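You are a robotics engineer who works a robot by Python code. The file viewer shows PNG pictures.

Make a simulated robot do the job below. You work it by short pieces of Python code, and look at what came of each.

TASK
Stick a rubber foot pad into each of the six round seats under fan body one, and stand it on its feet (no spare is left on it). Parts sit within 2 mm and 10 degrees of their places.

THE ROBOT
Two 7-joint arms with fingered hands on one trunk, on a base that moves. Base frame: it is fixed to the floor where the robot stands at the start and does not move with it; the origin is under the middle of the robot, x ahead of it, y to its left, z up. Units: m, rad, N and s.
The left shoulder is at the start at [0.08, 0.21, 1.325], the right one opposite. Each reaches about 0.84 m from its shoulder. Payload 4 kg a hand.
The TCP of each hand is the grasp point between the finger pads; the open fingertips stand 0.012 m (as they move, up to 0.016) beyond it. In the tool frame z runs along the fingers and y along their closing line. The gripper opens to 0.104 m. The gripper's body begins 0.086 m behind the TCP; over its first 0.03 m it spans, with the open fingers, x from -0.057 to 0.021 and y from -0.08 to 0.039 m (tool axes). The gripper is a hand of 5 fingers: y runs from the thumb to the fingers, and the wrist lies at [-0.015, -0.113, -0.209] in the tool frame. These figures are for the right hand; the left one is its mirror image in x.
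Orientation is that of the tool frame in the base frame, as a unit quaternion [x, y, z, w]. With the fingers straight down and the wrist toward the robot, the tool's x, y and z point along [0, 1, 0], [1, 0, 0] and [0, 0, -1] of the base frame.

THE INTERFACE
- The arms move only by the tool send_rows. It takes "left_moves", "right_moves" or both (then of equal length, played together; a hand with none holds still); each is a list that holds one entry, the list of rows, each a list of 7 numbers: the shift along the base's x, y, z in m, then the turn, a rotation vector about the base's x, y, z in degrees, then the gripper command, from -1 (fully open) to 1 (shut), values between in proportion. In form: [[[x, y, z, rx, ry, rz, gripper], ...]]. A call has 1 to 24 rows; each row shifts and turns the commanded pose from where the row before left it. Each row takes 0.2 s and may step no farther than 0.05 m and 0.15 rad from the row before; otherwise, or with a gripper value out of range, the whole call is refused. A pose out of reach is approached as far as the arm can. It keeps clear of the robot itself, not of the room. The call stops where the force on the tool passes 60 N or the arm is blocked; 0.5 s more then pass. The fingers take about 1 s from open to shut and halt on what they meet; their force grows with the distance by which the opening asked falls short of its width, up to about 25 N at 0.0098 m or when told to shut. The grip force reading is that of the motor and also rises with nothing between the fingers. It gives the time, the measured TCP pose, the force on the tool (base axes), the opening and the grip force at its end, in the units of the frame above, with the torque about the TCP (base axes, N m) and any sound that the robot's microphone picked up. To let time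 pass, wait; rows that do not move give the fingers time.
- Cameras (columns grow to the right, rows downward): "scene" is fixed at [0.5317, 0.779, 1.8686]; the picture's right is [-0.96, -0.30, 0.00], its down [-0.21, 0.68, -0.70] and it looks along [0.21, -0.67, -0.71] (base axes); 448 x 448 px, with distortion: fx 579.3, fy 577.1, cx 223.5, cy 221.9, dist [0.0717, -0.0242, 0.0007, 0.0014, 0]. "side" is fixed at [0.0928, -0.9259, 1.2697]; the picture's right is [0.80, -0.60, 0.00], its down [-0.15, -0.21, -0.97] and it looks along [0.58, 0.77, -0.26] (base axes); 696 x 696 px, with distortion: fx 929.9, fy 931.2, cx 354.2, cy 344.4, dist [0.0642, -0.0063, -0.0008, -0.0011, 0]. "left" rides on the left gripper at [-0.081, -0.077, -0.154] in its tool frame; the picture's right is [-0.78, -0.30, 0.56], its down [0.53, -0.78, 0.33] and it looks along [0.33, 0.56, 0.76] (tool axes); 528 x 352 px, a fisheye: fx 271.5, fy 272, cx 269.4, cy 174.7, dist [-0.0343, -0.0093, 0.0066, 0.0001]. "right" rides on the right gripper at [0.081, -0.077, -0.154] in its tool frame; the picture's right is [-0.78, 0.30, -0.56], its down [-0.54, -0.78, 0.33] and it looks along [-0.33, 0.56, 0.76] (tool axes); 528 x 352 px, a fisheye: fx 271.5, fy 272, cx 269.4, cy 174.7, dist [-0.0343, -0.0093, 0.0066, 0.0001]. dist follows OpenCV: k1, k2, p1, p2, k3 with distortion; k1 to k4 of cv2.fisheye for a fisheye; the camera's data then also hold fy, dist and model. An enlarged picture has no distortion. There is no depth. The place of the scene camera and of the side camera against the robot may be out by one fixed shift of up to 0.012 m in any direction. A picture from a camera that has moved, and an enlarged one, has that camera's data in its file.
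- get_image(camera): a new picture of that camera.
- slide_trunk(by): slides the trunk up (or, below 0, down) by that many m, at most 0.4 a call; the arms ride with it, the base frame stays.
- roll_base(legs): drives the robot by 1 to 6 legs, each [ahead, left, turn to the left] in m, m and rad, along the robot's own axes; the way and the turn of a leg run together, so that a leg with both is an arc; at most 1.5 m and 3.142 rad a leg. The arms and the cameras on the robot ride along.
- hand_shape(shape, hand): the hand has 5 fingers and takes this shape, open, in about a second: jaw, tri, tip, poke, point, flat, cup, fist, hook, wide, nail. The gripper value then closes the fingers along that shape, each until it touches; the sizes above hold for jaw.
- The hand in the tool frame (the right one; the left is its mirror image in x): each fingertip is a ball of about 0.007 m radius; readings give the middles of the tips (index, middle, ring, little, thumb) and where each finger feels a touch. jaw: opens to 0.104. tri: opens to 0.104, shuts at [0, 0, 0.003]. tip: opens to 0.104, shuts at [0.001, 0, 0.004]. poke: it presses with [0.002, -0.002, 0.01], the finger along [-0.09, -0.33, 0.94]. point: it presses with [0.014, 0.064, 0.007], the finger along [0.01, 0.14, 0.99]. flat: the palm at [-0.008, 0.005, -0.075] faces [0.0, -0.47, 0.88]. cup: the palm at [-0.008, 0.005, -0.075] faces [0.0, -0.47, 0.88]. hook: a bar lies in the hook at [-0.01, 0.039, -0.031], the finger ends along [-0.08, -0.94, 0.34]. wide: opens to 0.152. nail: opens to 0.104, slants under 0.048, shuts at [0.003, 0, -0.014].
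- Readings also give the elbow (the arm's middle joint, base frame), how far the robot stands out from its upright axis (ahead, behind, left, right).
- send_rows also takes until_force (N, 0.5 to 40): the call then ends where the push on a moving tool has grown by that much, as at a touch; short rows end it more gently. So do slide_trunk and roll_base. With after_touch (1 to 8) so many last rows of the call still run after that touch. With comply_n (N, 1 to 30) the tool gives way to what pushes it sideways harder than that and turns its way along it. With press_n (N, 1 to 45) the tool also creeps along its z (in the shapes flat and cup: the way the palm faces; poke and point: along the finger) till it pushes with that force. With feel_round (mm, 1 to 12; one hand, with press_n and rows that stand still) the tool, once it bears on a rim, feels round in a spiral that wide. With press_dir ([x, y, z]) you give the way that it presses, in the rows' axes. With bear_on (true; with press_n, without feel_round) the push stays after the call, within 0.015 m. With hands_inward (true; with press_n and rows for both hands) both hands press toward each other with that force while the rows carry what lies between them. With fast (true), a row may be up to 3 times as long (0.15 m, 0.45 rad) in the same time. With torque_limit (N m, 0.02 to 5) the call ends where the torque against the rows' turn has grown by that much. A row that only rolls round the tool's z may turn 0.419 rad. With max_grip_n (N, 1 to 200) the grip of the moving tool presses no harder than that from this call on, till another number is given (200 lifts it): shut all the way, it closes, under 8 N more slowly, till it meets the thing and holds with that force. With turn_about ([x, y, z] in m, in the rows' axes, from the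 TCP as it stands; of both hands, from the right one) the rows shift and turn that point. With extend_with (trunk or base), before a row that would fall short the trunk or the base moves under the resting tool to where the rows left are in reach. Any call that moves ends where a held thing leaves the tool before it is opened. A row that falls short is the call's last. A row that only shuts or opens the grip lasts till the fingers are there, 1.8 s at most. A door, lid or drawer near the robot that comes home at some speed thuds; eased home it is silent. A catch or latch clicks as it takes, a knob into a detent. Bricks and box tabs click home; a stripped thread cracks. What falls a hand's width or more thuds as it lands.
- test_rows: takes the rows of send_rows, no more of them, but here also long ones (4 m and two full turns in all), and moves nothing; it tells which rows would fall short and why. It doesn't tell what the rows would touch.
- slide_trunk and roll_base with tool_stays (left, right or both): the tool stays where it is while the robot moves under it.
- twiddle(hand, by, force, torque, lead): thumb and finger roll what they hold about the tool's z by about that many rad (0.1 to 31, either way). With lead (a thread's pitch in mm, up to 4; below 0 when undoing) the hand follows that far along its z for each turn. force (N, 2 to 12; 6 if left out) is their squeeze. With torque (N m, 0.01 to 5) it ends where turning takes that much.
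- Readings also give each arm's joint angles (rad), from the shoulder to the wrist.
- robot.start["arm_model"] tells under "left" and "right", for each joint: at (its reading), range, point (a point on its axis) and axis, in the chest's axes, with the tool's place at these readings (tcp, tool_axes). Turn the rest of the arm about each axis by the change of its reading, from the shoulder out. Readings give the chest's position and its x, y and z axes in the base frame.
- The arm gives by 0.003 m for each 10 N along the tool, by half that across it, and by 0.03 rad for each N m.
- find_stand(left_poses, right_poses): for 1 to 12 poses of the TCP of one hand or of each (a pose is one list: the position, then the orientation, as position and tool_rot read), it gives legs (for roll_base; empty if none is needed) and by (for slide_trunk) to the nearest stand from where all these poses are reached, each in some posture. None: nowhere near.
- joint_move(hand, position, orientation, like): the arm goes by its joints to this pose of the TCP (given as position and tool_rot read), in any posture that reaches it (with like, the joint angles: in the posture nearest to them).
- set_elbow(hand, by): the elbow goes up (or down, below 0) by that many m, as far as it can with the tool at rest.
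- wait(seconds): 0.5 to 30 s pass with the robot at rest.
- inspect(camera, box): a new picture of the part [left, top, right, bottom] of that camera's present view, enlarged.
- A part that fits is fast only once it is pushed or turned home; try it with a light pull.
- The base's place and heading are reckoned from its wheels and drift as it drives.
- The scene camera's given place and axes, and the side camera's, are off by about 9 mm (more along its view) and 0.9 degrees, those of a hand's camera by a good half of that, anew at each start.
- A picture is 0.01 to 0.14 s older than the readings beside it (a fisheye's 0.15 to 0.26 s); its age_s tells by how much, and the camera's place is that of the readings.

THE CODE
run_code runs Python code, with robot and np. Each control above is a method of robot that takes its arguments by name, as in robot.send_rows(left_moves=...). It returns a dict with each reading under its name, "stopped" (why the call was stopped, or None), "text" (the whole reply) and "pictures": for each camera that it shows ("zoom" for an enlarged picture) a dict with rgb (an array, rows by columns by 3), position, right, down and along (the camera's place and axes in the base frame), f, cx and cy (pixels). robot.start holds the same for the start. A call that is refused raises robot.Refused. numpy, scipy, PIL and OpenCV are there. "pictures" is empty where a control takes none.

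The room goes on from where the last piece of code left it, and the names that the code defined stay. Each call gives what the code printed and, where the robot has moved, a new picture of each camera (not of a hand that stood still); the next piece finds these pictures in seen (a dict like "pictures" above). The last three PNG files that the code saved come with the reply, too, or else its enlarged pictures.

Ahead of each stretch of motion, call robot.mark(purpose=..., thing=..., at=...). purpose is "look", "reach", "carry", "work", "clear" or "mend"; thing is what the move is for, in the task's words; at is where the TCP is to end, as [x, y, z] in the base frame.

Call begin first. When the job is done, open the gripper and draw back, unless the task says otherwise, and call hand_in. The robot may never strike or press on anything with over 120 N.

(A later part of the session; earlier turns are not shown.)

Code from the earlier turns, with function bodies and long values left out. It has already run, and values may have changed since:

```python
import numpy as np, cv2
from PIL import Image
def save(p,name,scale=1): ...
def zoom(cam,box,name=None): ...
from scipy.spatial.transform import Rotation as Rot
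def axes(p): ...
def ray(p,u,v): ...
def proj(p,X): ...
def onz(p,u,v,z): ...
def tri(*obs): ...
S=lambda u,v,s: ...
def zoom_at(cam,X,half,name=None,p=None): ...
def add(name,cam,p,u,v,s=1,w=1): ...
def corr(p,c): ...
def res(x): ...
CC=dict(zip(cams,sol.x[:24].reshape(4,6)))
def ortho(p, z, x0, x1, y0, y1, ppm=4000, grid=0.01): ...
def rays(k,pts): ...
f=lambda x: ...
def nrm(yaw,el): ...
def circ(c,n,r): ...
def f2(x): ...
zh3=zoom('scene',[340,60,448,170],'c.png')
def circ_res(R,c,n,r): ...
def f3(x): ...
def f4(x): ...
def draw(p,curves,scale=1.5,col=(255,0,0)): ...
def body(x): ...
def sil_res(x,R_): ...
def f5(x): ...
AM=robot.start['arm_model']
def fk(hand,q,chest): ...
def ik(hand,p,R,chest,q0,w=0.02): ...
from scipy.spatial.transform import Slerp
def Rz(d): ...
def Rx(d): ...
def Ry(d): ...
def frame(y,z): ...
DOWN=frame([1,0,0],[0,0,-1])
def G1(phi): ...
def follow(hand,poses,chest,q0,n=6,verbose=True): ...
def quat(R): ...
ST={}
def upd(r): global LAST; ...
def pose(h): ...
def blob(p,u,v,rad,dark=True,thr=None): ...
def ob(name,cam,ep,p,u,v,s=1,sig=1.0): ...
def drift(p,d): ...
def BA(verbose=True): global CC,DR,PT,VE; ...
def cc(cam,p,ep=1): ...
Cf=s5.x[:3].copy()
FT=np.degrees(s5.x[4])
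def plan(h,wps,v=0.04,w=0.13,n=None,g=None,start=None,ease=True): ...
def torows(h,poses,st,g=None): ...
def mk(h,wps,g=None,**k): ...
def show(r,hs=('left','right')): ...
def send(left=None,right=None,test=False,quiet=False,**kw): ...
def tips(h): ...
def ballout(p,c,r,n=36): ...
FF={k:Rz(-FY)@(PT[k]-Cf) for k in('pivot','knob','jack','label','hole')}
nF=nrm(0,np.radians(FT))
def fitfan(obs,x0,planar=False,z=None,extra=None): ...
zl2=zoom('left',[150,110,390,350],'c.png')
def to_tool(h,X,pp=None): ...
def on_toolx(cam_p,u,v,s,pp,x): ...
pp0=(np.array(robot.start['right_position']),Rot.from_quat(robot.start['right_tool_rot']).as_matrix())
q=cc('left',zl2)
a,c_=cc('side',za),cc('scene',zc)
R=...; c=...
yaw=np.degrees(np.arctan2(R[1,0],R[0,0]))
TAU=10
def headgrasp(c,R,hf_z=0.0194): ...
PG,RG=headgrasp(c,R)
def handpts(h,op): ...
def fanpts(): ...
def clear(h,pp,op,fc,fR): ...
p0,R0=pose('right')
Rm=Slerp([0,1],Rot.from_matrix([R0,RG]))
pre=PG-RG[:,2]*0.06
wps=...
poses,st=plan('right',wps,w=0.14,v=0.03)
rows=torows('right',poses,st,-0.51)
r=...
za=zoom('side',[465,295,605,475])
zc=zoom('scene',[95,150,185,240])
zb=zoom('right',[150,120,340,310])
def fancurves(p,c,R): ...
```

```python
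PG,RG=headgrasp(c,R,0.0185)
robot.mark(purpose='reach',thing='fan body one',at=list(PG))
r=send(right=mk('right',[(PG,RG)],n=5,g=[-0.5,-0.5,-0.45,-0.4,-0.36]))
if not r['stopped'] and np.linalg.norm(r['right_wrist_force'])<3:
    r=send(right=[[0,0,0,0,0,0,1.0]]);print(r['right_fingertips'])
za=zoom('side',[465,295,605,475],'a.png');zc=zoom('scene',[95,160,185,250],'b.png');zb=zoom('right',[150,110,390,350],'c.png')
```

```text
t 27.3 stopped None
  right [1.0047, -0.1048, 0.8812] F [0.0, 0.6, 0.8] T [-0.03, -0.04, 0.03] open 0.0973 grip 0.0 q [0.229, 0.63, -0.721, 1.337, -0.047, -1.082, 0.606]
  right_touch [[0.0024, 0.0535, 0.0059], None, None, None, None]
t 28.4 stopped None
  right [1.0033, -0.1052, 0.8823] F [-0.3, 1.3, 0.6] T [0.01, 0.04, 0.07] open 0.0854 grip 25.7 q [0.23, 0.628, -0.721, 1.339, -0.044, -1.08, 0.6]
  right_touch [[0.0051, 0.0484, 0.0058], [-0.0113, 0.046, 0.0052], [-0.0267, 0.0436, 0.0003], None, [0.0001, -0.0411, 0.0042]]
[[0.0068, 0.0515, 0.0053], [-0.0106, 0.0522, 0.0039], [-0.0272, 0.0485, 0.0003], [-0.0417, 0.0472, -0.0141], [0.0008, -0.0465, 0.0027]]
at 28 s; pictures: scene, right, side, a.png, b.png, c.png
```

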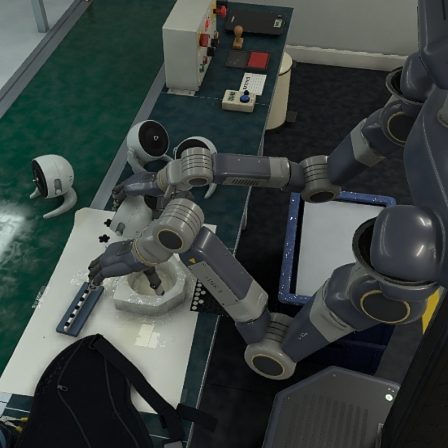

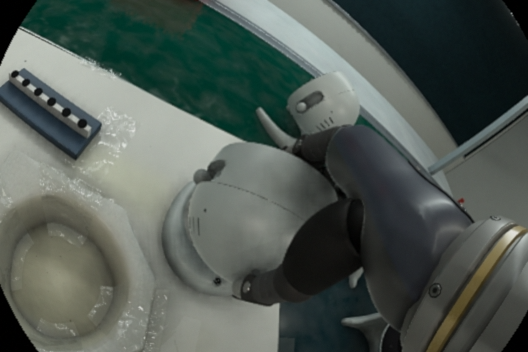

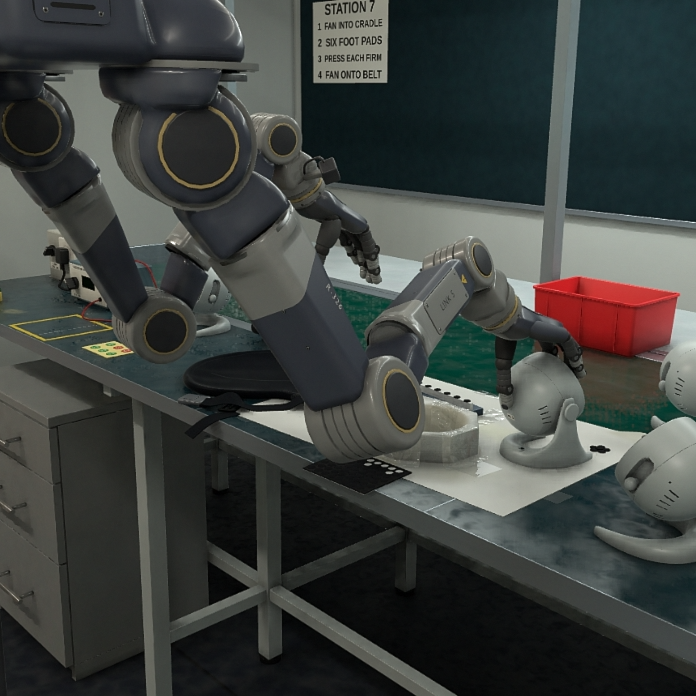

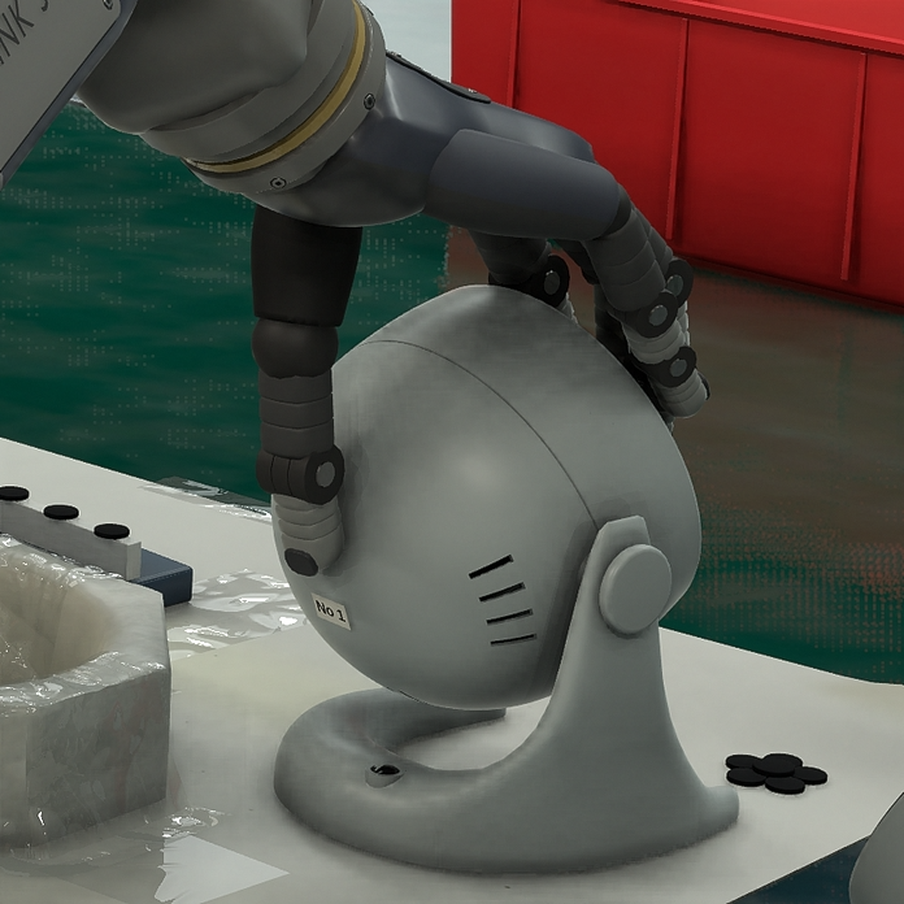

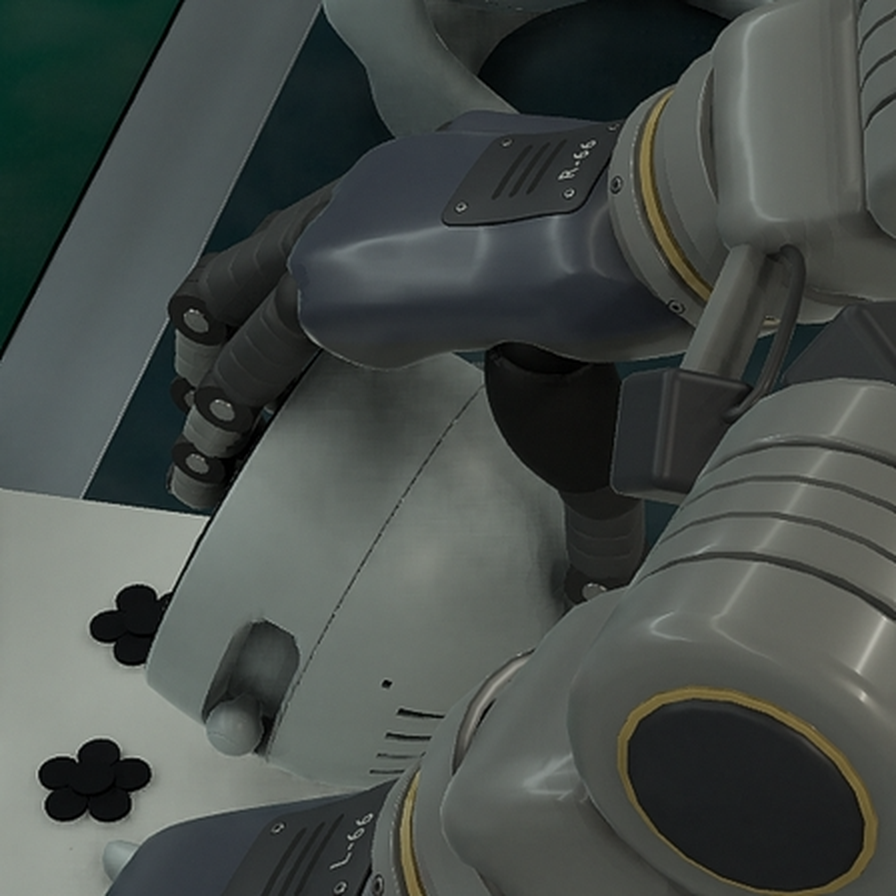

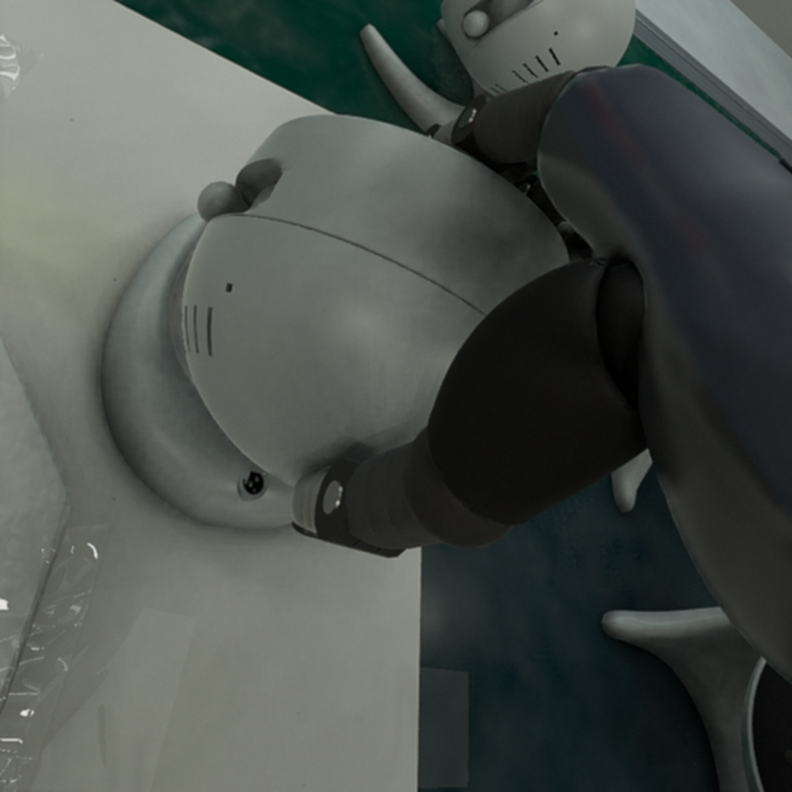

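```python
a,c_=cc('side',za),cc('scene',zc)
c,R=fitfan([('jack',a,384,770,1.3),('pivot',a,640,590,1.3),('label',a,331,611,1.3),('hole',c_,386,684,2),('knob',c_,234,728,2)],[1.01,-0.11,-3],True,Cf[2])
print(c,np.degrees(np.arctan2(R[1,0],R[0,0])))
p,Rt=pose('right');C_T=Rt.T@(c-p);R_T=Rt.T@R;print(C_T)
C_TABLE,R_TABLE=c.copy(),R.copy();ref=zb
robot.mark(purpose='carry',thing='fan body one',at=[0.86,0.0,1.07])
r=send(right=[[0,0,0.006,0,0,0,1],[0,0,0.012,0,0,0,1],[0,0,0.012,0,0,0,1],[0,0,0,0,0,0,1],[0,0,0,0,0,0,1],[0,0,0,0,0,0,1]]);print(r['right_mean force'],r['right_fingertips'])
def cmp(ref,z,name):
    a_=ref['rgb'].mean(2);b_=z['rgb'].mean(2)
    Image.fromarray(np.clip(np.dstack([a_,b_,b_])*1.5,0,255).astype(np.uint8)).resize((792,792)).save(name)
zb=zoom('right',[150,110,390,350]);cmp(ref,zb,'c.png')
```

```text
res mm [ 0.2 -0.1  0.3 -0.4  0.3 -0.5  0.2 -0.2  0.   0.2 -0.   0.1 -0.1  0.1
 -0.1]
[ 1.0166 -0.1049  0.8671] -3.8261958531890374
[0.0009 0.0098 0.0176]
t 29.9 stopped None
  right [1.0057, -0.1042, 0.9108] F [0.0, -0.2, -2.8] T [0.07, 0.01, -0.03] open 0.084 grip 25.2 q [0.223, 0.668, -0.702, 1.384, -0.014, -1.162, 0.579]
  right_touch [[0.0063, 0.0478, 0.0049], [-0.0108, 0.0462, 0.0053], [-0.027, 0.043, 0.0011], None, [0.001, -0.0408, 0.0041]]
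[-0.06, 0.22, -2.95] [[0.0063, 0.0512, 0.0046], [-0.011, 0.0514, 0.0039], [-0.0267, 0.0486, -0.0002], [-0.0414, 0.0478, -0.014], [0.0008, -0.0465, 0.0027]]
at 30 s; pictures: scene, right, side, c.png
```

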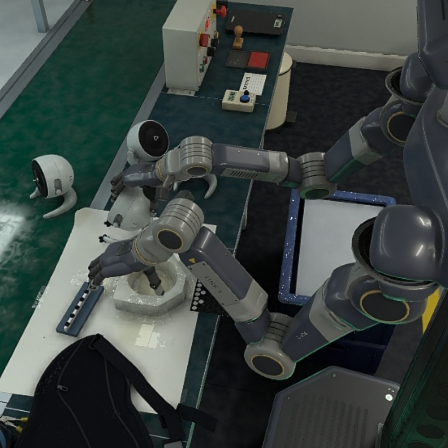

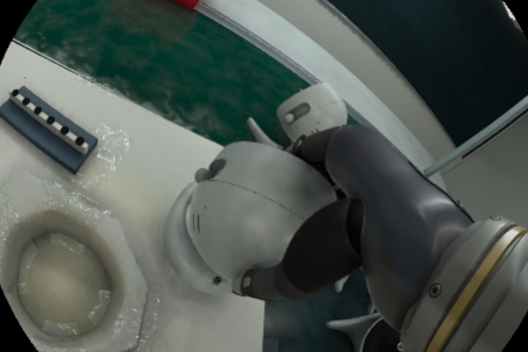

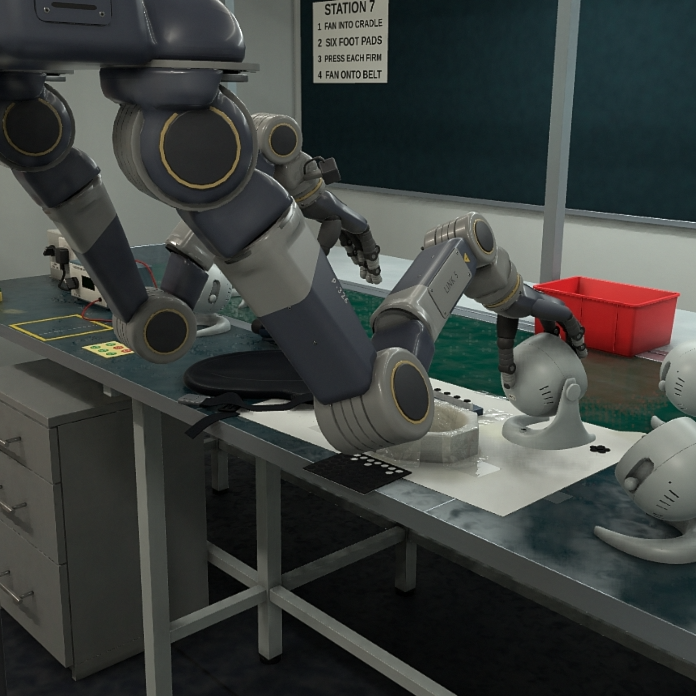

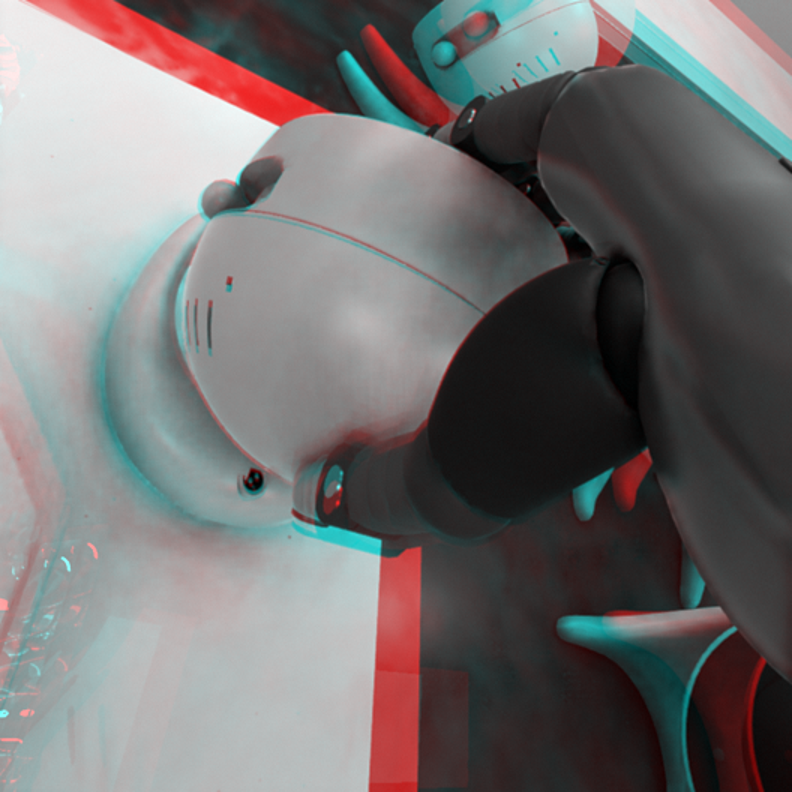

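```python
chest=np.array(ST['chest position'])
def rtool(c,R): 
    Rt=R@R_T.T;return np.array(c)-Rt@C_T,Rt
FOOTG=frame([1,0,0],[0,0,1])
def ltool(c,R,off=(-0.034,0,-0.075)): return np.array(c)+R@np.array(off),R@FOOTG
p,Rt=pose('right');c_now=p+Rt@C_T;R_now=Rt@R_T;y_now=np.degrees(np.arctan2(R_now[1,0],R_now[0,0]))
def flippath(cH,psi,th):
    out=[]
    for s,(ty,tt,tp) in enumerate([(0.1,0.03,0.2),(0.4,0.2,0.55),(0.75,0.55,0.85),(1,1,1)]):
        cpos=c_now+(np.array(cH)-c_now)*np.array([tp*0.6+0.4*tt,tt*0.5+0.5*ty,min(1,tp*1.15)])
        out.append((cpos,Rz(y_now+(psi-y_now)*ty)@Ry(-th*tt)))
    return out
for cH,psi,th in [([0.86,-0.02,1.05],90,100),([0.86,-0.02,1.05],80,90),([0.84,-0.03,1.06],75,110),([0.9,-0.03,1.04],90,85)]:
    print(cH,psi,th)
    fp=flippath(cH,psi,th)
    follow('right',[(f'w{i}',*rtool(*w)) for i,w in enumerate(fp)],chest,ST['right_joint angles'],n=4)
    RH=fp[-1][1];pl_,Rl=ltool(cH,RH)
    follow('left',[('pre',pl_-Rl[:,2]*0.08,Rl),('grip',pl_,Rl),('inv',*ltool([0.92,0.02,0.95],Rz(psi)@Ry(-180))),('cr',*ltool([0.92,0.02,0.845],Rz(psi)@Ry(-180)))],chest,ST['left_joint angles'],n=5)
```

```text
[0.86, -0.02, 1.05] 90 100
r w0         err 0.0000 margin 0.85 q [ 0.32  0.63 -0.72  1.55  0.11 -1.16  0.38] elbow [ 0.6  -0.27  0.97] wrist [ 0.82 -0.13  1.12]
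r w1         err 0.0000 margin 0.80 q [ 0.65  0.49 -0.77  1.76  0.78 -0.95 -0.36] elbow [ 0.54 -0.29  0.95] wrist [ 0.78 -0.22  1.12]
r w2         err 0.0000 margin 0.79 q [ 0.6   0.43 -0.52  1.39  1.98 -1.22 -1.46] elbow [ 0.53 -0.27  0.95] wrist [ 0.82 -0.29  1.02]
r w3         err 0.0001 margin 0.04 q [-0.05  0.63  0.03  0.47  2.53 -1.97 -1.87] elbow [ 0.6  -0.19  0.97] wrist [ 0.88 -0.18  0.85]
l pre        err 0.0000 margin 0.09 q [ 0.3   0.61  0.07  0.89  2.01 -1.91 -1.47] elbow [0.59 0.26 0.97] wrist [0.87 0.36 0.97]
l grip       err 0.0000 margin 0.16 q [ 0.3   0.55 -0.26  0.95  2.17 -1.68 -1.61] elbow [0.58 0.26 0.96] wrist [0.87 0.29 0.95]
l inv        err 0.0000 margin 0.40 q [ 0.34  1.26 -0.97  1.08  1.53 -1.54 -0.94] elbow [0.7  0.33 1.12] wrist [0.93 0.17 1.23]
l cr         err 0.0000 margin 0.52 q [ 0.38  1.14 -1.19  1.02  1.57 -1.33 -1.08] elbow [0.69 0.33 1.09] wrist [0.93 0.17 1.13]
[0.86, -0.02, 1.05] 80 90
r w0         err 0.0000 margin 0.83 q [ 0.31  0.63 -0.72  1.55  0.1  -1.17  0.41] elbow [ 0.6  -0.27  0.97] wrist [ 0.82 -0.13  1.12]
r w1         err 0.0000 margin 0.77 q [ 0.61  0.49 -0.77  1.8   0.63 -0.98 -0.22] elbow [ 0.54 -0.29  0.95] wrist [ 0.77 -0.2   1.13]
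r w2         err 0.0000 margin 0.77 q [ 0.69  0.36 -0.61  1.58  1.79 -1.08 -1.32] elbow [ 0.51 -0.27  0.94] wrist [ 0.79 -0.28  1.05]
r w3         err 0.0000 margin 0.34 q [ 0.14  0.43 -0.19  0.87  2.52 -1.67 -1.9 ] elbow [ 0.55 -0.22  0.95] wrist [ 0.84 -0.22  0.88]
l pre        err 0.0083 margin 0.03 q [ 0.43  0.88 -0.91  0.37  2.83 -1.98 -1.79] elbow [0.64 0.32 1.03] wrist [0.92 0.34 0.91]
l grip       err 0.0059 margin 0.03 q [ 0.19  0.8  -0.46  0.39  2.49 -1.95 -1.81] elbow [0.64 0.26 1.  ] wrist [0.92 0.26 0.9 ]
l inv        err 0.0000 margin 0.21 q [ 0.31  1.37 -1.11  0.92  1.72 -1.56 -1.16] elbow [0.72 0.32 1.16] wrist [0.96 0.16 1.23]
l cr         err 0.0000 margin 0.49 q [ 0.31  1.23 -1.26  0.86  1.73 -1.38 -1.31] elbow [0.7  0.32 1.12] wrist [0.96 0.16 1.13]
[0.84, -0.03, 1.06] 75 110
r w0         err 0.0000 margin 0.83 q [ 0.31  0.62 -0.72  1.57  0.08 -1.18  0.42] elbow [ 0.59 -0.27  0.97] wrist [ 0.82 -0.13  1.12]
r w1         err 0.0000 margin 0.70 q [ 0.65  0.4  -0.79  1.86  0.59 -0.91 -0.24] elbow [ 0.52 -0.28  0.94] wrist [ 0.75 -0.2   1.12]
r w2         err 0.0000 margin 0.71 q [ 0.74  0.21 -0.61  1.59  1.97 -1.06 -1.54] elbow [ 0.47 -0.24  0.93] wrist [ 0.76 -0.27  1.01]
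r w3         err 0.0000 margin 0.11 q [-0.15  0.42  0.07  0.72  2.75 -1.86 -2.07] elbow [ 0.55 -0.19  0.94] wrist [ 0.83 -0.16  0.84]
l pre        err 0.0001 margin 0.03 q [ 0.36  0.94 -0.35  0.63  2.16 -1.98 -1.47] elbow [0.66 0.3  1.03] wrist [0.96 0.35 1.05]
l grip       err 0.0000 margin 0.08 q [ 0.34  0.82 -0.57  0.79  2.27 -1.78 -1.54] elbow [0.64 0.3  1.01] wrist [0.94 0.27 1.02]
l inv        err 0.0000 margin 0.27 q [ 0.27  1.41 -1.16  0.83  1.8  -1.58 -1.28] elbow [0.72 0.31 1.17] wrist [0.97 0.16 1.23]
l cr         err 0.0000 margin 0.46 q [ 0.27  1.26 -1.28  0.77  1.79 -1.43 -1.42] elbow [0.71 0.31 1.13] wrist [0.97 0.16 1.13]
[0.9, -0.03, 1.04] 90 85
r w0         err 0.0000 margin 0.85 q [ 0.31  0.64 -0.72  1.52  0.13 -1.15  0.38] elbow [ 0.6  -0.27  0.98] wrist [ 0.83 -0.13  1.12]
r w1         err 0.0000 margin 0.88 q [ 0.6   0.57 -0.76  1.68  0.78 -0.97 -0.33] elbow [ 0.56 -0.3   0.96] wrist [ 0.8  -0.22  1.13]
r w2         err 0.0000 margin 0.79 q [ 0.57  0.55 -0.51  1.31  1.86 -1.22 -1.37] elbow [ 0.56 -0.29  0.96] wrist [ 0.85 -0.3   1.05]
r w3         err 0.0001 margin 0.09 q [ 0.1   0.77 -0.1   0.37  2.35 -1.92 -1.86] elbow [ 0.64 -0.23  1.  ] wrist [ 0.92 -0.24  0.89]
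l pre        err 0.0057 margin 0.03 q [ 0.33  0.83 -0.78  0.25  2.83 -1.98 -1.94] elbow [0.64 0.3  1.01] wrist [0.9  0.32 0.87]
l grip       err 0.0039 margin 0.03 q [ 0.08  0.81 -0.21  0.22  2.4  -1.94 -1.97] elbow [0.65 0.24 1.01] wrist [0.91 0.24 0.87]
l inv        err 0.0000 margin 0.31 q [ 0.33  1.25 -0.95  1.08  1.51 -1.55 -0.94] elbow [0.7  0.32 1.12] wrist [0.93 0.17 1.23]
l cr         err 0.0000 margin 0.51 q [ 0.38  1.14 -1.18  1.02  1.56 -1.33 -1.08] elbow [0.69 0.33 1.09] wrist [0.93 0.17 1.13]
at 30 s; pictures: none, as the robot has not moved
```

```python
def margin(h,q):
    rg=np.array(AM[h]['range']);return np.minimum(q-rg[:,0],rg[:,1]-q).min()
out=[]
qr0=np.array([0.14,0.43,-0.19,0.87,2.52,-1.67,-1.9]);ql0=np.array([0.3,0.55,-0.26,0.95,2.17,-1.68,-1.61])
for x in(0.78,0.82,0.86):
  for z in(1.06,1.12,1.18):
    for psi in(75,90):
      for th in(90,105,120):
        cH=[x,-0.01,z];RH=Rz(psi)@Ry(-th)
        qr,e1,_=ik('right',*rtool(cH,RH),chest,qr0,0.005);pl_,Rl=ltool(cH,RH);ql,e2,_=ik('left',pl_-Rl[:,2]*0.05,Rl,chest,ql0,0.005)
        out.append((min(margin('right',qr),margin('left',ql)),x,z,psi,th,np.round(qr,2),np.round(ql,2),np.round(fk('right',qr,chest)[2][5],2)))
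out.sort(key=lambda t:-t[0])
for o in out[:14]: print(o)
print()
for o in [o for o in out if o[1]>=0.82 and o[2]<1.15][:8]: print(o)
```

```text
(np.float64(0.4207467466651855), 0.78, 1.18, 90, 105, array([-0.73,  0.35,  0.81,  1.36,  2.44, -1.58, -1.51]), array([ 0.63,  0.53, -0.36,  1.6 ,  2.21, -1.56, -1.01]), array([ 0.8 , -0.16,  0.97]))
(np.float64(0.3925755566339604), 0.78, 1.18, 90, 90, array([-0.22,  0.29,  0.29,  1.49,  2.34, -1.48, -1.39]), array([ 0.41,  0.35, -0.15,  1.48,  2.31, -1.61, -1.21]), array([ 0.8 , -0.21,  1.01]))
(np.float64(0.3809763467754166), 0.82, 1.18, 90, 105, array([-0.57,  0.47,  0.7 ,  1.19,  2.39, -1.63, -1.51]), array([ 0.54,  0.63, -0.31,  1.43,  2.2 , -1.56, -1.07]), array([ 0.84, -0.16,  0.97]))
(np.float64(0.37995314925989865), 0.82, 1.18, 90, 90, array([-0.21,  0.43,  0.31,  1.32,  2.3 , -1.52, -1.4 ]), array([ 0.33,  0.47, -0.1 ,  1.32,  2.3 , -1.63, -1.25]), array([ 0.84, -0.21,  1.01]))
(np.float64(0.35332492564050133), 0.86, 1.18, 90, 90, array([-0.17,  0.56,  0.3 ,  1.13,  2.27, -1.57, -1.44]), array([ 0.28,  0.59, -0.06,  1.13,  2.28, -1.65, -1.31]), array([ 0.88, -0.21,  1.01]))
(np.float64(0.33240348511213647), 0.86, 1.18, 90, 105, array([-0.44,  0.6 ,  0.62,  0.99,  2.36, -1.67, -1.54]), array([ 0.47,  0.74, -0.27,  1.25,  2.19, -1.58, -1.14]), array([ 0.88, -0.16,  0.97]))
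(np.float64(0.30737380364708367), 0.78, 1.18, 75, 120, array([-1.19,  0.49,  1.35,  1.3 ,  2.47, -1.68, -1.8 ]), array([ 0.57,  0.99, -0.53,  1.26,  2.32, -1.7 , -0.99]), array([ 0.78, -0.1 ,  0.94]))
(np.float64(0.29749551235913585), 0.78, 1.12, 90, 90, array([-0.13,  0.25,  0.18,  1.33,  2.38, -1.61, -1.54]), array([ 0.55,  0.31, -0.34,  1.34,  2.34, -1.71, -1.39]), array([ 0.8 , -0.21,  0.95]))
(np.float64(0.289779827375122), 0.78, 1.18, 90, 120, array([-1.02,  0.5 ,  1.16,  1.21,  2.49, -1.72, -1.58]), array([ 0.72,  0.79, -0.48,  1.65,  2.15, -1.51, -0.82]), array([ 0.8 , -0.1 ,  0.94]))
(np.float64(0.2883906944602661), 0.82, 1.12, 90, 90, array([-0.13,  0.39,  0.21,  1.16,  2.35, -1.64, -1.55]), array([ 0.42,  0.44, -0.24,  1.17,  2.33, -1.72, -1.43]), array([ 0.84, -0.21,  0.95]))
(np.float64(0.28158206060066204), 0.78, 1.12, 90, 105, array([-0.6 ,  0.31,  0.65,  1.16,  2.5 , -1.73, -1.65]), array([ 0.75,  0.45, -0.52,  1.51,  2.23, -1.62, -1.19]), array([ 0.8 , -0.16,  0.91]))
(np.float64(0.27046732196136625), 0.78, 1.18, 75, 105, array([-1.09,  0.28,  1.17,  1.5 ,  2.43, -1.46, -1.73]), array([ 0.49,  0.78, -0.4 ,  1.21,  2.36, -1.74, -1.1 ]), array([ 0.76, -0.16,  0.97]))
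(np.float64(0.2607000336856531), 0.82, 1.18, 75, 120, array([-0.94,  0.56,  1.16,  1.14,  2.44, -1.7 , -1.81]), array([ 0.49,  1.09, -0.52,  1.05,  2.31, -1.75, -1.08]), array([ 0.82, -0.1 ,  0.94]))
(np.float64(0.260164919571942), 0.86, 1.12, 90, 90, array([-0.11,  0.54,  0.21,  0.96,  2.32, -1.69, -1.59]), array([ 0.34,  0.57, -0.17,  0.97,  2.31, -1.75, -1.48]), array([ 0.88, -0.21,  0.95]))

(np.float64(0.2883906944602661), 0.82, 1.12, 90, 90, array([-0.13,  0.39,  0.21,  1.16,  2.35, -1.64, -1.55]), array([ 0.42,  0.44, -0.24,  1.17,  2.33, -1.72, -1.43]), array([ 0.84, -0.21,  0.95]))
(np.float64(0.260164919571942), 0.86, 1.12, 90, 90, array([-0.11,  0.54,  0.21,  0.96,  2.32, -1.69, -1.59]), array([ 0.34,  0.57, -0.17,  0.97,  2.31, -1.75, -1.48]), array([ 0.88, -0.21,  0.95]))
(np.float64(0.23641970734449957), 0.82, 1.12, 90, 105, array([-0.45,  0.44,  0.56,  0.99,  2.44, -1.77, -1.65]), array([ 0.62,  0.56, -0.44,  1.34,  2.22, -1.62, -1.24]), array([ 0.84, -0.16,  0.91]))
(np.float64(0.18974806719990234), 0.82, 1.06, 90, 90, array([-0.04,  0.4 ,  0.08,  0.94,  2.38, -1.77, -1.71]), array([ 0.49,  0.45, -0.38,  0.97,  2.36, -1.82, -1.61]), array([ 0.84, -0.21,  0.89]))
(np.float64(0.1820645686490736), 0.86, 1.12, 90, 105, array([-0.33,  0.59,  0.49,  0.77,  2.4 , -1.83, -1.68]), array([ 0.52,  0.67, -0.37,  1.16,  2.22, -1.64, -1.3 ]), array([ 0.88, -0.16,  0.91]))
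(np.float64(0.1634785181556413), 0.82, 1.12, 75, 105, array([-0.72,  0.35,  0.87,  1.16,  2.42, -1.65, -1.83]), array([ 0.45,  0.85, -0.49,  0.89,  2.37, -1.84, -1.34]), array([ 0.8 , -0.16,  0.91]))
(np.float64(0.15087851278687037), 0.86, 1.06, 90, 90, array([-0.04,  0.56,  0.1 ,  0.71,  2.34, -1.83, -1.76]), array([ 0.37,  0.59, -0.27,  0.75,  2.33, -1.86, -1.67]), array([ 0.88, -0.21,  0.89]))
(np.float64(0.14857050435356633), 0.82, 1.12, 75, 120, array([-0.8 ,  0.51,  1.01,  0.91,  2.5 , -1.86, -1.92]), array([ 0.54,  1.01, -0.63,  1.02,  2.31, -1.77, -1.23]), array([ 0.82, -0.1 ,  0.88]))
at 30 s; pictures: none, as the robot has not moved
```

```python
cH=np.array([0.85,-0.02,1.12]);PSI,TH=88,95
fp=flippath(cH,PSI,TH);RH=fp[-1][1]
pl_,Rl=ltool(cH,RH);pre=pl_-Rl[:,2]*0.095
posR,stR=plan('right',[rtool(*w) for w in fp],w=0.12);N=len(posR);print(N)
p0,R0=pose('left');sl=Slerp([0,1],Rot.from_matrix([R0,Rl]))
posL,stL=plan('left',[(np.array([0.875,0.23,1.04]),sl(0.45).as_matrix()),(pre+[0,0.03,-0.005],sl(0.9).as_matrix()),(pre,Rl)],n=N)
rr=torows('right',posR,stR,1);rl=torows('left',posL,stL,-0.45)
print(np.round([clear('left',a,0.104,b[0]+b[1]@C_T,b[1]@R_T) for a,b in zip(posL,posR)],3))
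print('max step',max(np.linalg.norm(x[3:6]) for x in rr+rl))
send(left=rl,right=rr,test=True)
```

```text
21
[0.232 0.224 0.218 0.214 0.212 0.211 0.207 0.194 0.181 0.168 0.156 0.144
 0.133 0.123 0.114 0.106 0.099 0.094 0.089 0.081 0.074]
max step 6.812743388743022
every row is in reach
left fingertips at the last pose, as now bent (base frame): [[0.849, 0.144, 1.159], [0.866, 0.143, 1.16], [0.883, 0.146, 1.162], [0.898, 0.165, 1.16], [0.855, 0.155, 1.043]]
right fingertips at the last pose, as now bent (base frame): [[0.843, -0.045, 1.156], [0.861, -0.045, 1.156], [0.877, -0.049, 1.152], [0.891, -0.063, 1.148], [0.851, -0.017, 1.063]]
at 30 s; pictures: scene, side
```

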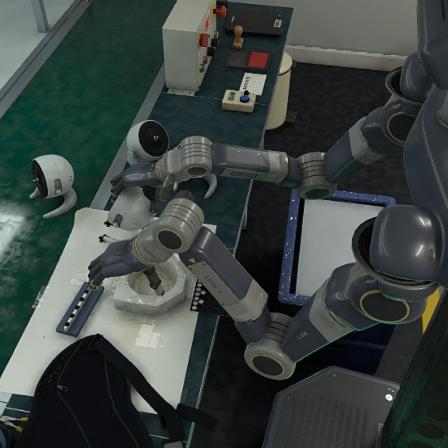

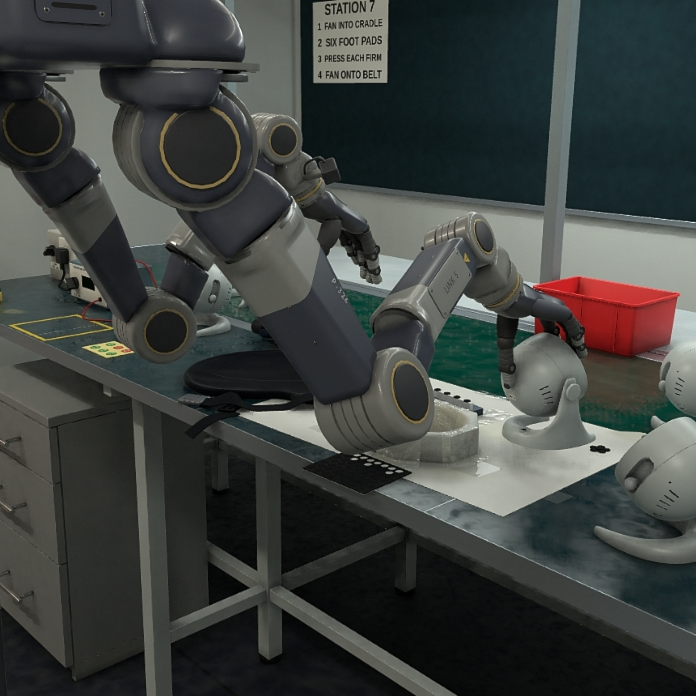

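```python
robot.mark(purpose='carry',thing='fan body one',at=list(rtool(cH,RH)[0]))
r=send(left=rl,right=rr)
zb=zoom('right',[150,110,390,350]);cmp(ref,zb,'c.png')
cF=pose('right')[0]+pose('right')[1]@C_T;RF=pose('right')[1]@R_T
zl_u=zoom_at('left',cF+RF@[0,0,-0.085],110,'a.png')
zc_u=zoom_at('scene',cF+RF@[0,0,-0.06],55,'b.png')
```

```text
t 35.3 stopped None
  left [0.8542, 0.1507, 1.1023] F [-0.1, 0.1, -0.3] T [-0.02, 0.01, 0.0] open 0.0764 grip 0.0 q [0.159, 0.641, 0.347, 1.016, 2.0, -1.946, -1.251]
  right [0.851, -0.0333, 1.1059] F [0.2, -0.3, -3.1] T [-0.06, 0.03, 0.0] open 0.083 grip 24.9 q [0.209, 0.494, -0.386, 0.99, 2.698, -1.595, -1.766]
  right_touch [[0.0061, 0.0462, 0.0058], [-0.0094, 0.0453, 0.005], [-0.0264, 0.0428, 0.0013], None, [0.0002, -0.0419, 0.0037]]
at 35 s; pictures: scene, right, left, side, c.png, a.png, b.png
```

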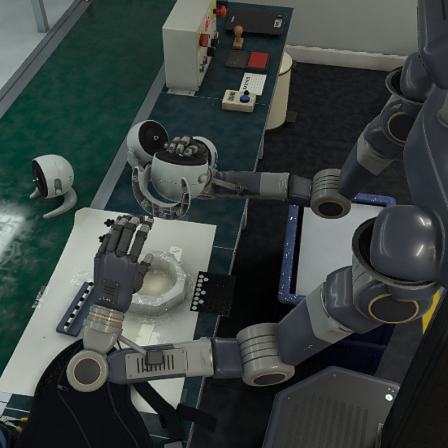

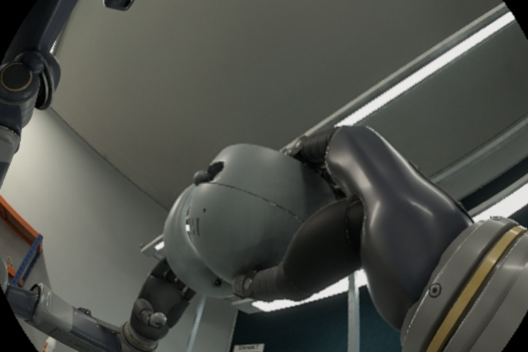

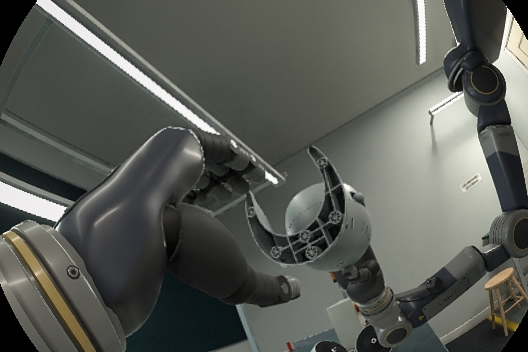

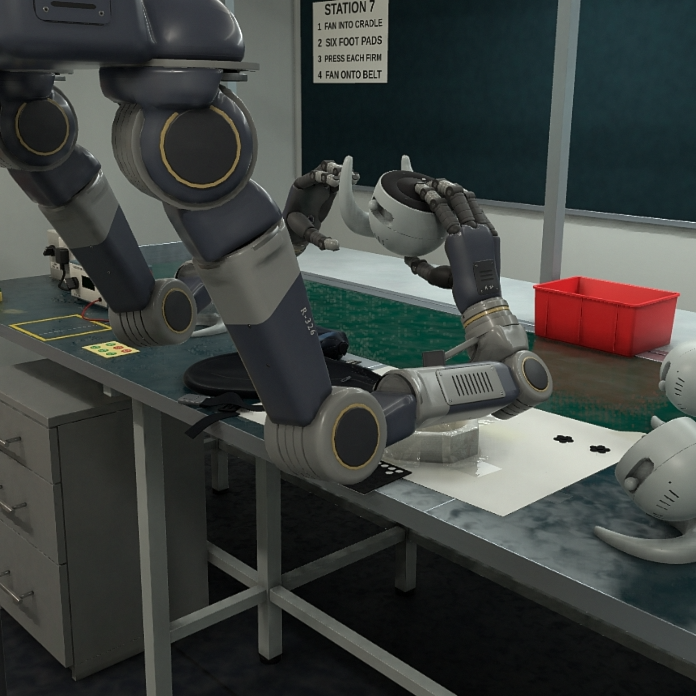

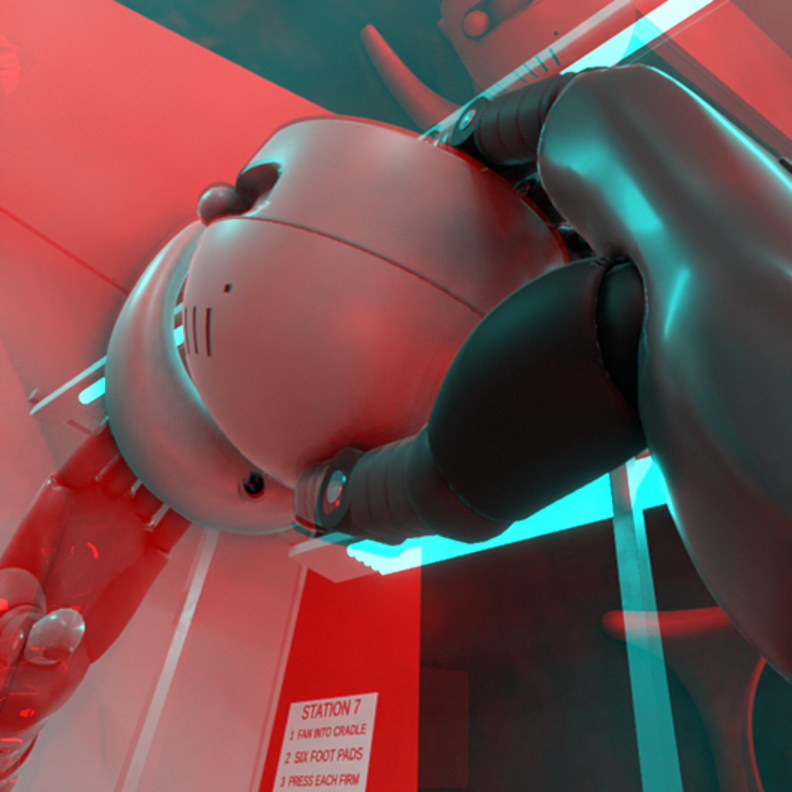

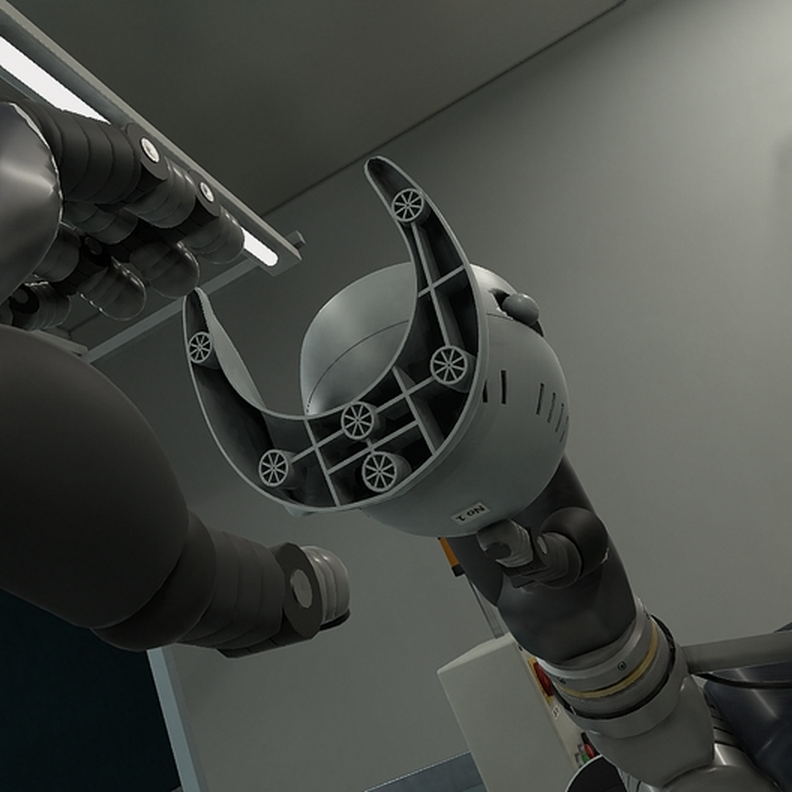

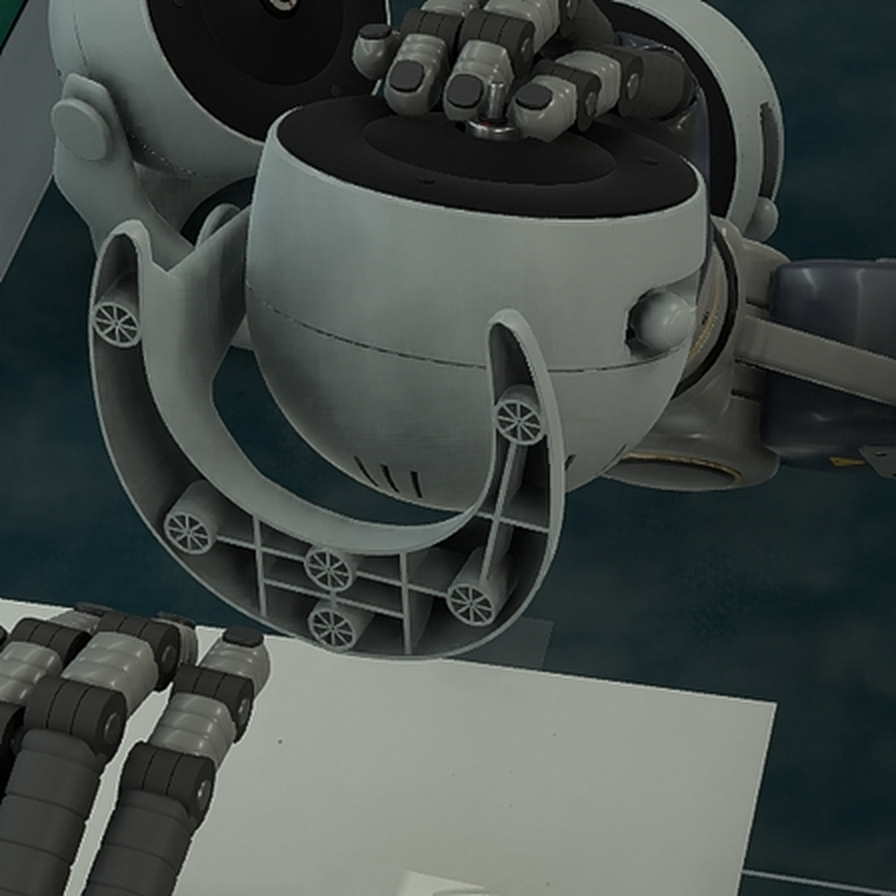

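```python
sl_=[(408,205),(449,365),(379,471),(357,419),(274,468),(200,347)];sc_=[(519,422),(471,603),(331,627),(329,569),(189,532),(116,324)]
A,B=cc('left',zl_u),cc('scene',zc_u)
SE=[]
for a,b in zip(sl_,sc_):
    X,e=tri((A,*S(*a,1.5)),(B,*S(*b,2)));SE.append(X);print(X,np.round(e,4),RF.T@(X-cF))
SE=np.array(SE)
def planefit(P):
    m=P.mean(0);n=np.linalg.svd(P-m)[2][2];return m,n
m,n=planefit(SE);n=n*np.sign(n@RF[:,2]);print(RF.T@n,(SE-m)@n)
def orthoF(p,c,R,z,half=0.075,ppm=5500,grid=0.01):
    q=dict(p);q['position']=R.T@(p['position']-c)
    for k in('right','down','along'):q[k]=R.T@p[k]
    return ortho(q,z,-half,half,-half,half,ppm,grid)
zF=(RF.T@(m-cF))[2]
zl_u2=zoom_at('left',m,62)
Image.fromarray(orthoF(cc('left',zl_u2),cF,RF,zF)).save('a.png');Image.fromarray(orthoF(B,cF,RF,zF)).save('b.png')
zl_u3=zoom_at('left',SE[3],30,'c.png')
```

```text
[0.8095 0.0689 1.1625] [0.0003 0.0003] [ 0.0344  0.0443 -0.0898]
[0.8222 0.0725 1.1061] [0.0001 0.0001] [-0.0222  0.0318 -0.089 ]
[0.8576 0.0721 1.0874] [0.0001 0.0001] [-0.0408 -0.0036 -0.0883]
[0.8574 0.0709 1.1053] [0.0001 0.0001] [-0.0229 -0.0035 -0.0887]
[0.8928 0.0684 1.1047] [0.0001 0.0001] [-0.0234 -0.039  -0.0876]
[0.9069 0.0632 1.1608] [0.0002 0.0002] [ 0.0329 -0.0532 -0.0878]
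[0.007  0.0201 0.9998] [-0.      0.0002 -0.     -0.0003  0.0002  0.    ]
at 35 s; pictures: a.png, b.png, c.png
```

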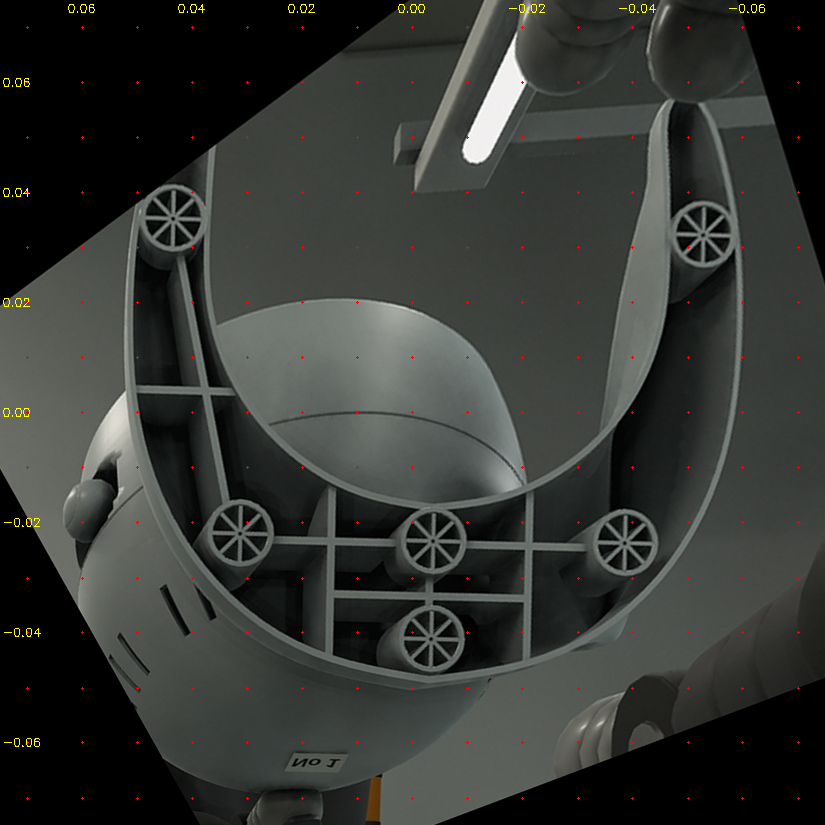

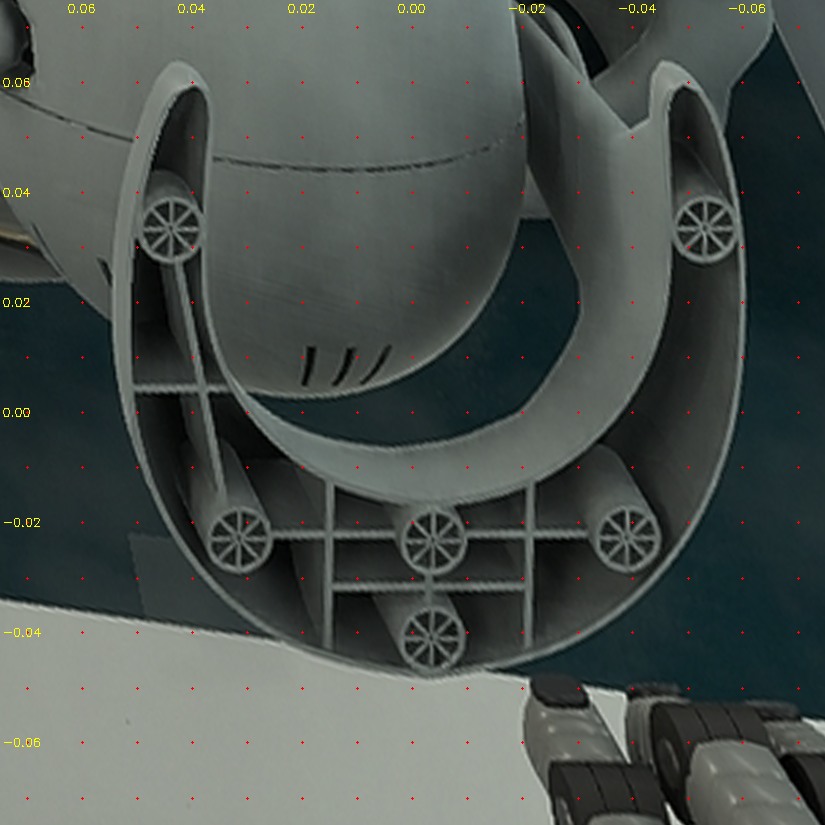

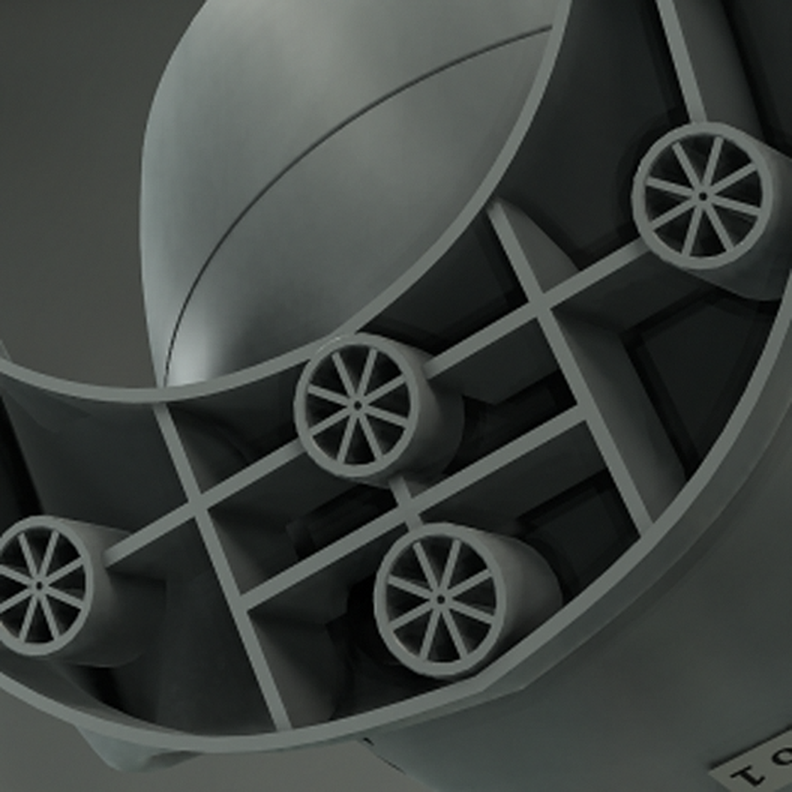

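```python
SEAT=np.array([[0.0337,0.0485,0],[-0.0227,0.0354,0],[-0.0408,0,0],[-0.0227,0,0],[-0.0227,-0.0354,0],[0.0337,-0.0485,0]])
def kabsch(A,B):
    a,b=A.mean(0),B.mean(0);U,_,Vt=np.linalg.svd((B-b).T@(A-a));D=np.diag([1,1,np.linalg.det(U@Vt)]);R=U@D@Vt;return b-R@a,R
oS,RS=kabsch(SEAT,SE);print((SE-oS)@RS-SEAT)
HC=RS.T@(cF-oS);print('head centre in foot frame',HC,np.degrees(Rot.from_matrix(RF.T@RS).as_rotvec()))
FOFF=np.array([-0.0315,0.010,0.0075])
PL,RL=oS+RS@FOFF,RS@FOOTG
robot.mark(purpose='reach',thing='fan body one',at=list(PL))
r=send(left=mk('left',[(PL-RL[:,2]*0.04,RL),(PL,RL)],n=6,g=-0.35))
print(r['right_wrist_force'],r['left_fingertips'],pose('left')[0]-PL)
za=zoom_at('left',PL,90,'a.png');zc=zoom_at('scene',PL,45,'b.png');zs=zoom_at('side',PL,70,'c.png')
```

```text
[[ 0.      0.0003 -0.    ]
 [ 0.0001  0.      0.0002]
 [ 0.0001 -0.0002 -0.    ]
 [-0.0001  0.0002 -0.0003]
 [-0.0001  0.      0.0002]
 [ 0.     -0.0003  0.    ]]
head centre in foot frame [-0.0006  0.0022  0.0887] [-1.1551  0.395  -0.857 ]
t 37.0 stopped None
  left [0.8467, 0.0673, 1.0942] F [-0.3, 0.0, -0.1] T [0.0, 0.01, 0.0] open 0.0708 grip 0.0 q [-0.033, 0.541, 0.325, 1.129, 2.004, -1.78, -1.325]
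  right_touch [[0.0047, 0.0455, 0.0066], [-0.0106, 0.0456, 0.0052], [-0.027, 0.0421, 0.0008], None, [0.0005, -0.0414, 0.0038]]
[-0.4, 0.0, -3.6] [[-0.0057, 0.042, 0.0039], [0.0113, 0.0415, 0.0037], [0.0266, 0.0423, -0.0002], [0.042, 0.0452, -0.0128], [-0.0002, -0.0425, 0.0038]] [-0.0003  0.0028 -0.002 ]
at 37 s; pictures: scene, left, side, a.png, b.png, c.png
```

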